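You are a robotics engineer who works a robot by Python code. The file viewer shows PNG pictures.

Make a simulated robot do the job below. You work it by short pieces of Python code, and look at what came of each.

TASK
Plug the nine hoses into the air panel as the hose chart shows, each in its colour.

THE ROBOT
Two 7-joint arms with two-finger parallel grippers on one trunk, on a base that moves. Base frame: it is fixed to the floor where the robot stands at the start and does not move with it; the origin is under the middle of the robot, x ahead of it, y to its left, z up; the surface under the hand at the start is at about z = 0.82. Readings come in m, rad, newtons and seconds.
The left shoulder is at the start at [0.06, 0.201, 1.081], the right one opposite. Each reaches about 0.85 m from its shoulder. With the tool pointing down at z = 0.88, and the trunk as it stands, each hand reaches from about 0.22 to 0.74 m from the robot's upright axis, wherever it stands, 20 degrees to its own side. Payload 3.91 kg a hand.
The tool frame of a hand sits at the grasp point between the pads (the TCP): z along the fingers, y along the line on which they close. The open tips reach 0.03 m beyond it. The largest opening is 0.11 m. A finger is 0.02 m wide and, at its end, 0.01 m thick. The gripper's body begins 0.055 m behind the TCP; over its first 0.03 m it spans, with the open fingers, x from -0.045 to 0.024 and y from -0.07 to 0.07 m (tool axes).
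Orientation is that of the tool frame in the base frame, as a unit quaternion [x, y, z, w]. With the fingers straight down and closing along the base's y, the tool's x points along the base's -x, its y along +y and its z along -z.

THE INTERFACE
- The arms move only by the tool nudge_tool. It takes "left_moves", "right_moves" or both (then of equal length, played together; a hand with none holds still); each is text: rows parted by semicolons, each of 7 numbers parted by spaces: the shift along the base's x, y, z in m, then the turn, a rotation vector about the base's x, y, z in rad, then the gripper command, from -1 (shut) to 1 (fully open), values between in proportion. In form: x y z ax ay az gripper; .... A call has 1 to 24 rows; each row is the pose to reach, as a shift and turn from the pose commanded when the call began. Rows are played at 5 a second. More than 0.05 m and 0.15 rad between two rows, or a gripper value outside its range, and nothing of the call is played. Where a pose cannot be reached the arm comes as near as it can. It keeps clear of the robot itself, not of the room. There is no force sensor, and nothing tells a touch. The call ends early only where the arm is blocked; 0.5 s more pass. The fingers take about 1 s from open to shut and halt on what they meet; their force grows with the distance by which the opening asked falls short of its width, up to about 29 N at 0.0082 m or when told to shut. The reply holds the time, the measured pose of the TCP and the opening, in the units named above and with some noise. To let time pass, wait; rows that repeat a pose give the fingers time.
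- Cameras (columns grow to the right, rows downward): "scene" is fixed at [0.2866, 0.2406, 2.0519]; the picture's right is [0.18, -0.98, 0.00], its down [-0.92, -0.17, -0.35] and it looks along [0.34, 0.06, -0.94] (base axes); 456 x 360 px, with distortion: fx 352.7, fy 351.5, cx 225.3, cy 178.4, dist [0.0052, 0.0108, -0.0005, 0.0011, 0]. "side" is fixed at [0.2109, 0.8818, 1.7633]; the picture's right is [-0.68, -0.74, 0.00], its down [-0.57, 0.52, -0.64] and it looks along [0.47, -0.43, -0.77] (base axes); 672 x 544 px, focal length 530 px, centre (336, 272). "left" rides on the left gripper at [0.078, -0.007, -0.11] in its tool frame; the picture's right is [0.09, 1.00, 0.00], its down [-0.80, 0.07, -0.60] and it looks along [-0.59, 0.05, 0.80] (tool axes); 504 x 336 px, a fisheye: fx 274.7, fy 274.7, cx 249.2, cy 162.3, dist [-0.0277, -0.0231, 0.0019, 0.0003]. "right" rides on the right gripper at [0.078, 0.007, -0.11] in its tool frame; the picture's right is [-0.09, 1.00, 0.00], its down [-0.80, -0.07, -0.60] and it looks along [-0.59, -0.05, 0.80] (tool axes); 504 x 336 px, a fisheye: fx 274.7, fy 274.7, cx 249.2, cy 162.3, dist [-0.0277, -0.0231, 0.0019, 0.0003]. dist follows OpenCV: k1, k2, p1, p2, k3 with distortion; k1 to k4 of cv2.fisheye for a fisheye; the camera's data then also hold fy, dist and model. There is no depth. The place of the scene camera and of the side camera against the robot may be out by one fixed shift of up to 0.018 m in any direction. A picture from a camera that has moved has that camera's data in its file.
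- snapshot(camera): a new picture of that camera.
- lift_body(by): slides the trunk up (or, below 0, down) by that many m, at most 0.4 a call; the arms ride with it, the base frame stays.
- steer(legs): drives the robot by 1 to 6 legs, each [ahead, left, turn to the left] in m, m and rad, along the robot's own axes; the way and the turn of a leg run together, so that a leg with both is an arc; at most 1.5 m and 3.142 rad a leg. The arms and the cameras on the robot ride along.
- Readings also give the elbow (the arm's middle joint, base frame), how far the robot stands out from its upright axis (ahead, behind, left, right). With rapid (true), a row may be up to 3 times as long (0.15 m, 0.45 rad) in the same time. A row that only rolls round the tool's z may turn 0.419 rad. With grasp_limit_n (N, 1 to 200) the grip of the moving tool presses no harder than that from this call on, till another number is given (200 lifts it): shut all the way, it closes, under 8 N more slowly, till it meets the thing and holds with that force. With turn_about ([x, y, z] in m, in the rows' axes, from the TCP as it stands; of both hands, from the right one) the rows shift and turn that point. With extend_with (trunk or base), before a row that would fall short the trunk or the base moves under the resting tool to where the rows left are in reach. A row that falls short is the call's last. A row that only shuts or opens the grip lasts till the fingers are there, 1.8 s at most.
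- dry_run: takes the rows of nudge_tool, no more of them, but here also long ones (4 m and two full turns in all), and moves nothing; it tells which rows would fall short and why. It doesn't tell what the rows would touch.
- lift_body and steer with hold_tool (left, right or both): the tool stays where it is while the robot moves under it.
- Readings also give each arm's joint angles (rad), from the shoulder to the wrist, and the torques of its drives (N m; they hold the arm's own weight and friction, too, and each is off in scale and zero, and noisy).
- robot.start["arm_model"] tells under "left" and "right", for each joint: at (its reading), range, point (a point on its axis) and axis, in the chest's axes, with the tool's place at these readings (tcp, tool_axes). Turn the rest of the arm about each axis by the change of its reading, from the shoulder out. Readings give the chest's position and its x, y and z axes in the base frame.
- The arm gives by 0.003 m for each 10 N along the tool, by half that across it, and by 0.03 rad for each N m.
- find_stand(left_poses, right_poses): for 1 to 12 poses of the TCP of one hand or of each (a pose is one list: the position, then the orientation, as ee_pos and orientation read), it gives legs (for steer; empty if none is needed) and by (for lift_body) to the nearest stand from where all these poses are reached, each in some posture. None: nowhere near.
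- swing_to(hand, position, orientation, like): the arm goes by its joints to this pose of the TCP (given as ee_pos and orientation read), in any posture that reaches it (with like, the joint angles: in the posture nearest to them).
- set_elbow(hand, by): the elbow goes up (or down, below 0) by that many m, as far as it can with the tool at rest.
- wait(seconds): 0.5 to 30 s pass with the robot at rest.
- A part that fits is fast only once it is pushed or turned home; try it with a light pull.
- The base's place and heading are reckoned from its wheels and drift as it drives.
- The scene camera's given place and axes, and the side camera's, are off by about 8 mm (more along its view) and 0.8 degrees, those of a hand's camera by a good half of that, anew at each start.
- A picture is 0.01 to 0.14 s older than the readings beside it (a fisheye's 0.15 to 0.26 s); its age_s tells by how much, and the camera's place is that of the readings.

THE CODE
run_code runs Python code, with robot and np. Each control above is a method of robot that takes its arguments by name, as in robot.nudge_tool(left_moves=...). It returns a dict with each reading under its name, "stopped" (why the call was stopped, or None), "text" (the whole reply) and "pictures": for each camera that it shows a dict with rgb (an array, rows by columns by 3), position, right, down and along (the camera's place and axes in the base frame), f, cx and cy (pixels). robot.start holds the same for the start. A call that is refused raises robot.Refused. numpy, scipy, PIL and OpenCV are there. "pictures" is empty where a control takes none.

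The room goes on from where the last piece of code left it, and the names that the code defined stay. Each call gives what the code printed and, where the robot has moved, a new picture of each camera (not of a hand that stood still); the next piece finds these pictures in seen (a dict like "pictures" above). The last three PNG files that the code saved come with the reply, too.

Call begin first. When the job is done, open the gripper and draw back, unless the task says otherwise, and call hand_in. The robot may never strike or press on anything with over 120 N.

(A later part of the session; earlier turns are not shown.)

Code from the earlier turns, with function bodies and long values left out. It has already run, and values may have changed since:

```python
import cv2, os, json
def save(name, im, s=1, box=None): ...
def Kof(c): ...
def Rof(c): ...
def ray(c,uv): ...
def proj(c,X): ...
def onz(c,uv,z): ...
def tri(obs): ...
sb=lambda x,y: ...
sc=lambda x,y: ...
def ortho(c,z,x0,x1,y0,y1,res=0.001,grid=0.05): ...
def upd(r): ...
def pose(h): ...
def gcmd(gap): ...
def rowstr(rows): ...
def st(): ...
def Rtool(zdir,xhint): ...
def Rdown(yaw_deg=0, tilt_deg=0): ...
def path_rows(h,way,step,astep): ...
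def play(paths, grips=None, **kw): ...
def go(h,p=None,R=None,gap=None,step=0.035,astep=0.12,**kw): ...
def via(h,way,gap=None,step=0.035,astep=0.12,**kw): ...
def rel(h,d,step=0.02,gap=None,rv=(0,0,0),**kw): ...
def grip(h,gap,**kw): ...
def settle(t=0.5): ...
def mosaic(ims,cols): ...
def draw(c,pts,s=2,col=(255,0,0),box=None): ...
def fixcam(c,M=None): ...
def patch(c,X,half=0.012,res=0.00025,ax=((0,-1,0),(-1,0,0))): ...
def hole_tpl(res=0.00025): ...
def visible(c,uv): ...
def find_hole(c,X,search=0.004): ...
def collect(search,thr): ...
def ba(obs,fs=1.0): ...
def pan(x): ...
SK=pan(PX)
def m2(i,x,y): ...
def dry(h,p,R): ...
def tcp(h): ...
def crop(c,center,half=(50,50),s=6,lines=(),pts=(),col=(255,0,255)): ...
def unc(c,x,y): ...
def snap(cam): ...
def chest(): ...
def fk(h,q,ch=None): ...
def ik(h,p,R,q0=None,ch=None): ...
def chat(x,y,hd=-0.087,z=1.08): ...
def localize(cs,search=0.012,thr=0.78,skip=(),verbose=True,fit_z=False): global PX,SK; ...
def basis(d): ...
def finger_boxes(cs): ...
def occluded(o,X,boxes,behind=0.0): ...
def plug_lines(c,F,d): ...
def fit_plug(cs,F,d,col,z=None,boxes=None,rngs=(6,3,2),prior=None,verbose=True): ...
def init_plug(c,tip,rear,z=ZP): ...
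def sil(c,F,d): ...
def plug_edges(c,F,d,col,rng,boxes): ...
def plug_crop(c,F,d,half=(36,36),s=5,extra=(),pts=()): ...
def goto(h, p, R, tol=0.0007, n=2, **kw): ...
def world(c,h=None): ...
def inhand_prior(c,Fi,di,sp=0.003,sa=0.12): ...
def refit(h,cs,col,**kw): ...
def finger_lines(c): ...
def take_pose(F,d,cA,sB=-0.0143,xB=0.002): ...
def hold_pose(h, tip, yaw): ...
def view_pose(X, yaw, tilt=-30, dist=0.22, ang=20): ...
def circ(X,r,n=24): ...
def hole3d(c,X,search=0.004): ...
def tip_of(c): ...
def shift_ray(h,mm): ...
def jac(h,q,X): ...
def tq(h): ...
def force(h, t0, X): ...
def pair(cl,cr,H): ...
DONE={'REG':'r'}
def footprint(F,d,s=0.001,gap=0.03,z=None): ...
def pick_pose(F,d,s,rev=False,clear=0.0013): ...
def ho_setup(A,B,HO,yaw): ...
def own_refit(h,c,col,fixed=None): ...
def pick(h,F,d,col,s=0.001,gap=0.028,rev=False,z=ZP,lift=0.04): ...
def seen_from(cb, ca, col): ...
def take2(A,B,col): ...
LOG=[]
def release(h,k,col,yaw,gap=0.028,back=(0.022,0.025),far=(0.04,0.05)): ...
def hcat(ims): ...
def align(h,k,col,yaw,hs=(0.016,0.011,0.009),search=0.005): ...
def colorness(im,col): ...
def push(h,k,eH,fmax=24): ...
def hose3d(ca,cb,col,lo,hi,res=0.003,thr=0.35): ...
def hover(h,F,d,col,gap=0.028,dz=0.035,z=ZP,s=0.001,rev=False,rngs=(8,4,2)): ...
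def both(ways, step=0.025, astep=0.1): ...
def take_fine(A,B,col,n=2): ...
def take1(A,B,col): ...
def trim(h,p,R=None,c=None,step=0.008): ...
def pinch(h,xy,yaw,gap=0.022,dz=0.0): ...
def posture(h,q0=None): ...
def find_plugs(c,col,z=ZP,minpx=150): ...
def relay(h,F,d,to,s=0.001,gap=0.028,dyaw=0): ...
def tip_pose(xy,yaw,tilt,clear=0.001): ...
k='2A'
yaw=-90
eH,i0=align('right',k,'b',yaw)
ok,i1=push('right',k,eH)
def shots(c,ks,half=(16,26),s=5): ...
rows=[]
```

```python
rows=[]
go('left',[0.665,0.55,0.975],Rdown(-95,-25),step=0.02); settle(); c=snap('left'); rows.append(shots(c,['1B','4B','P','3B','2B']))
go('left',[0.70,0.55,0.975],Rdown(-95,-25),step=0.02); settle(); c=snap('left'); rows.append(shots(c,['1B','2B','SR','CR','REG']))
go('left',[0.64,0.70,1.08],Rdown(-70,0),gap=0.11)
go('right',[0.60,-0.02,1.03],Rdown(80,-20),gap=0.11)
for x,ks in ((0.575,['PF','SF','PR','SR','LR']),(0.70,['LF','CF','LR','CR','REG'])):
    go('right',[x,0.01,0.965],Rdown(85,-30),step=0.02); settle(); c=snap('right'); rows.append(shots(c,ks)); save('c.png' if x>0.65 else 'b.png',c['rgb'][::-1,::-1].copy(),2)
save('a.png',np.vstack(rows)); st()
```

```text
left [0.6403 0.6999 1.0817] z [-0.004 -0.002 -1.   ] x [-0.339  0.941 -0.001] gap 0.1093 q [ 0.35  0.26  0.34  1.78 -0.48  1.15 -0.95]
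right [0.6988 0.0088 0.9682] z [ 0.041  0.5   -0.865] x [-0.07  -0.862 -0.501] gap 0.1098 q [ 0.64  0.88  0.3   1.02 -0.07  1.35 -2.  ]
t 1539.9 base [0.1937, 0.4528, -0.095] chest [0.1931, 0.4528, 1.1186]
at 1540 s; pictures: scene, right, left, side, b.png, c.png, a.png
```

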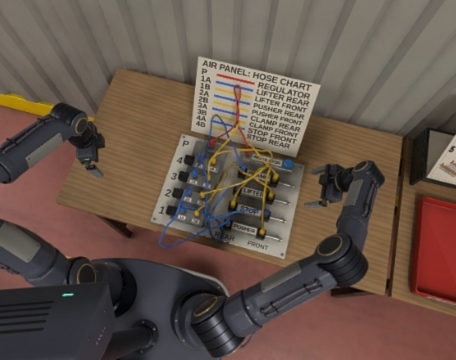

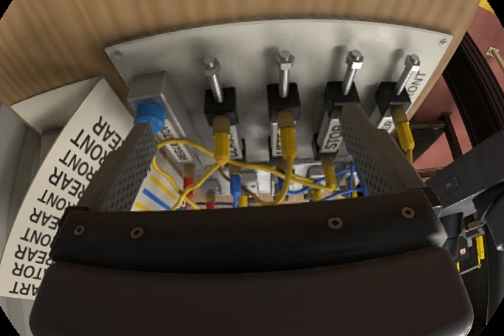

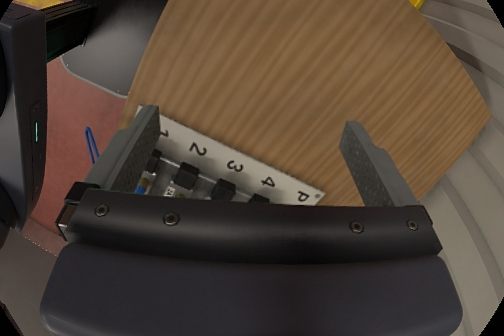

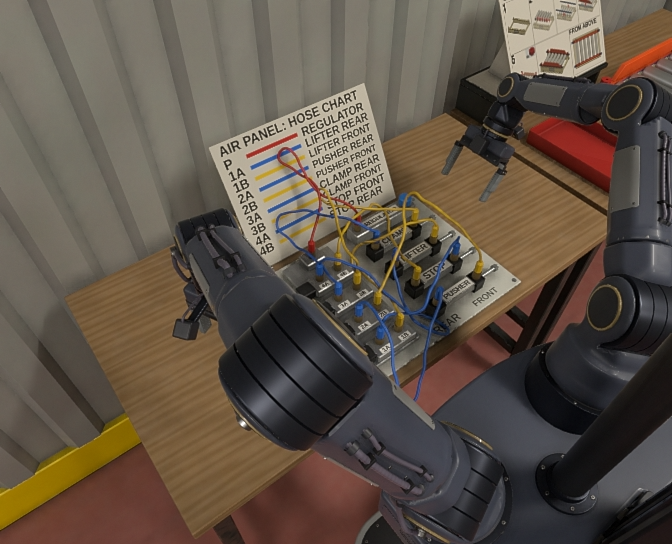

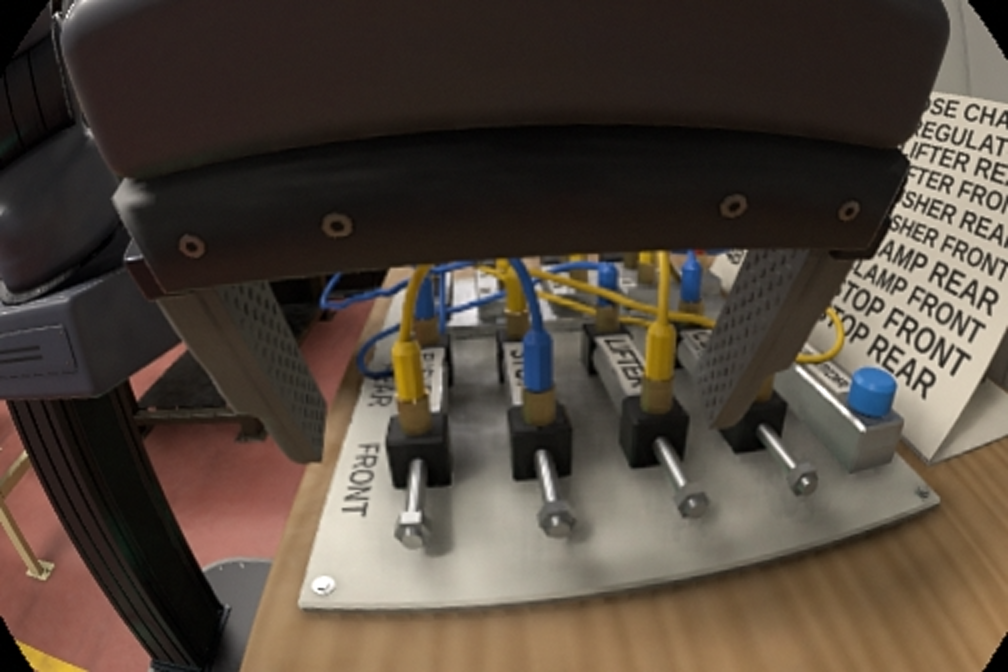

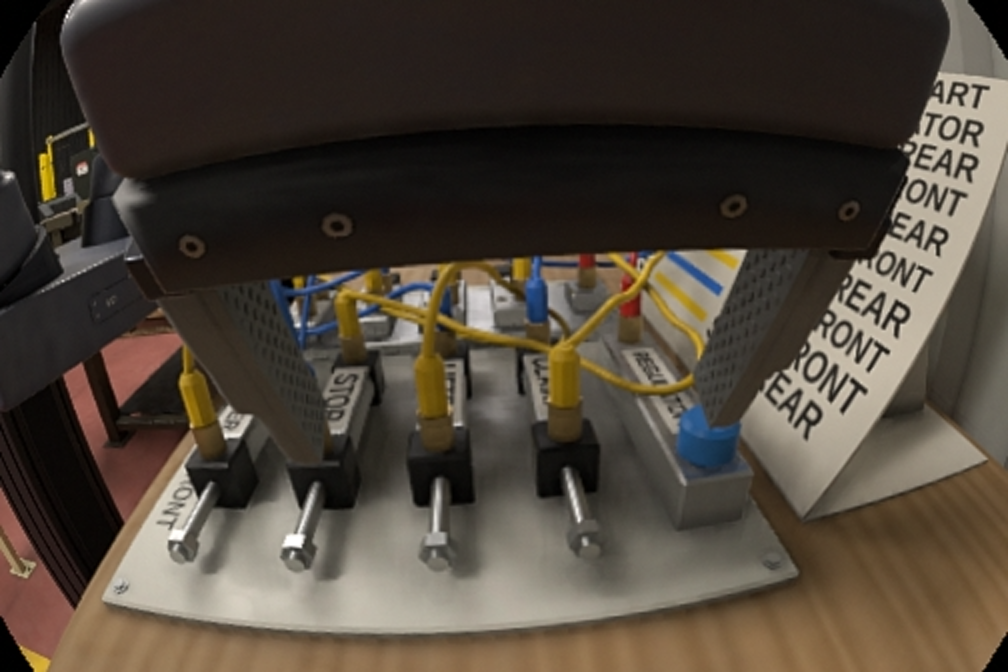

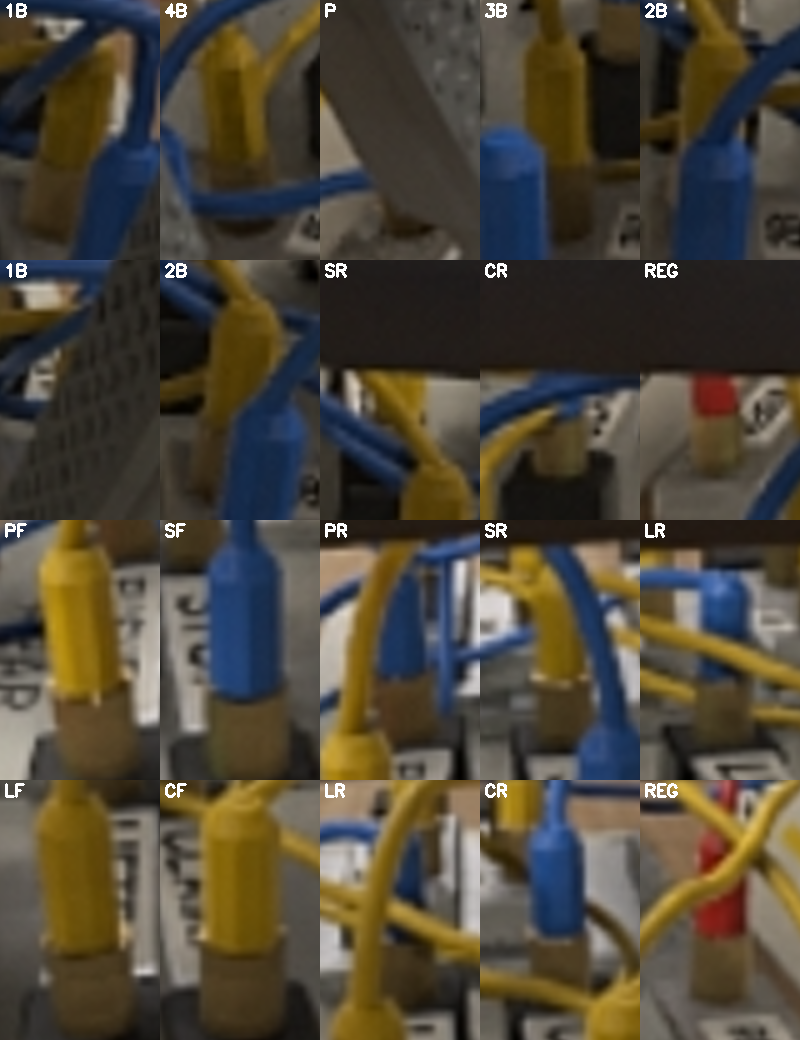

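```python
via('right',[([0.64,-0.04,1.08],Rdown(60,-10)),([0.52,-0.02,1.15],Rdown(10,0))],gap=0.11)
go('left',[0.55,0.80,1.15],Rdown(-10,0),gap=0.11)
r=upd(robot.steer(legs=[[-0.10,0,0]])); print(r['stopped'])
settle(2.0); st()
cd=snap('side'); save('a.png',cd['rgb'],2.6,(200,70,540,420))
```

```text
None
left [0.4489 0.8094 1.1476] z [ 0.002  0.004 -1.   ] x [-0.986  0.169 -0.002] gap 0.1093 q [ 0.48 -0.09  0.15  1.84 -0.33  1.28 -0.33]
right [ 0.4174 -0.0083  1.1489] z [ 0.008 -0.003 -1.   ] x [-0.984 -0.179 -0.008] gap 0.1098 q [ 0.4   0.08 -0.03  1.6  -0.33  1.31 -0.64]
t 1548.4 base [0.0859, 0.4643, -0.089] chest [0.091, 0.463, 1.1198]
at 1548 s; pictures: scene, right, left, side, a.png
```

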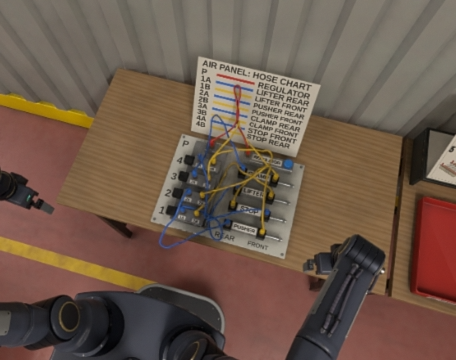

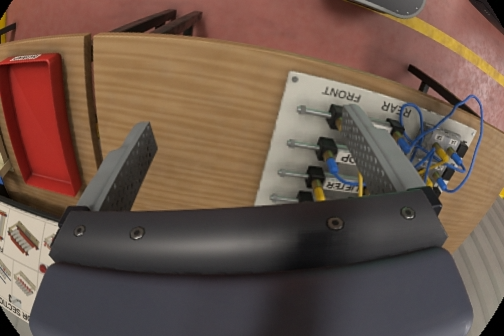

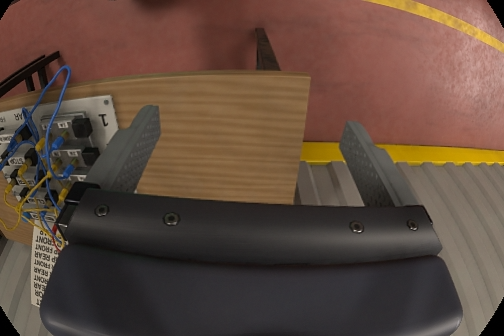

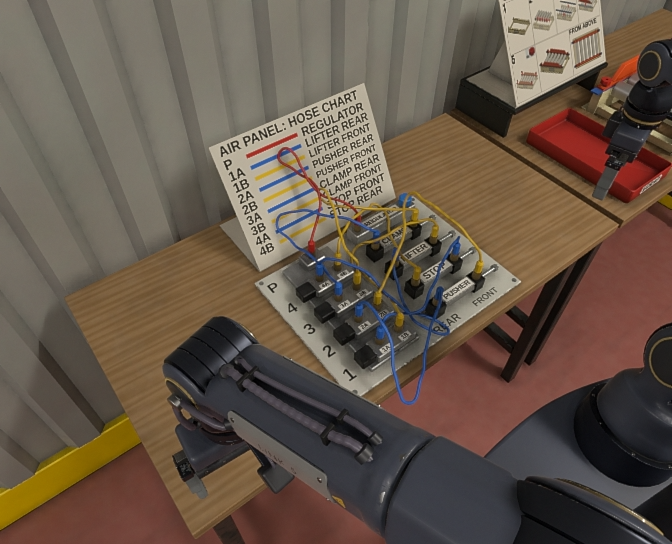

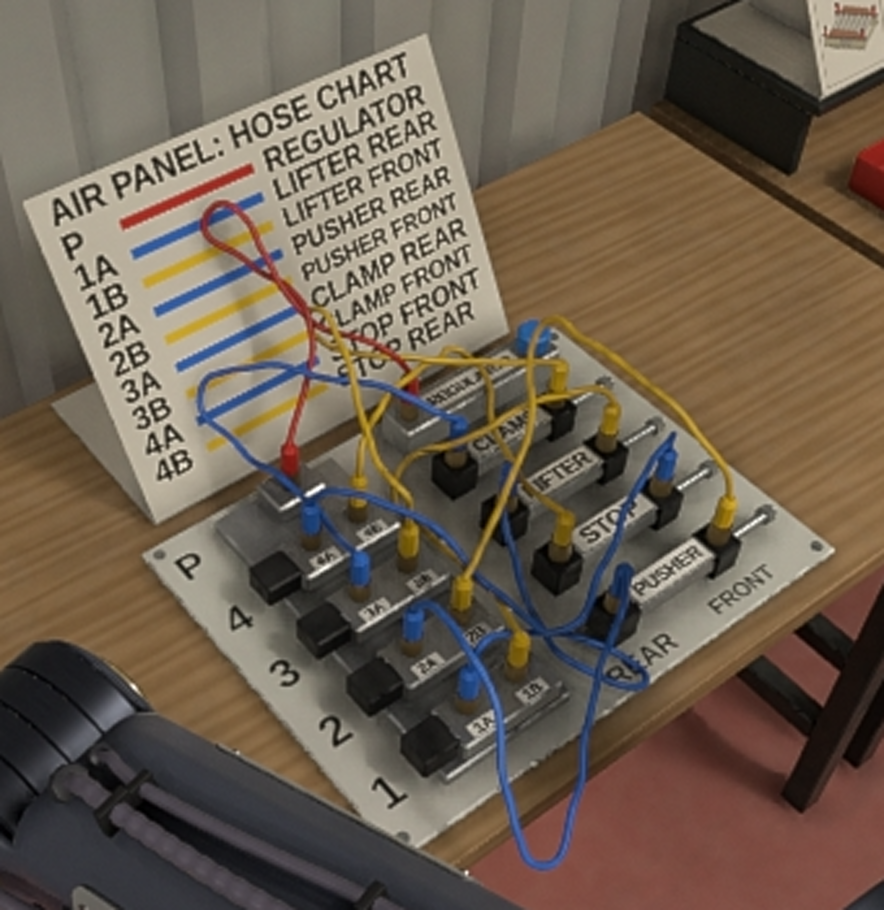

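Request:
hand_in()

```text
Handed in.
```

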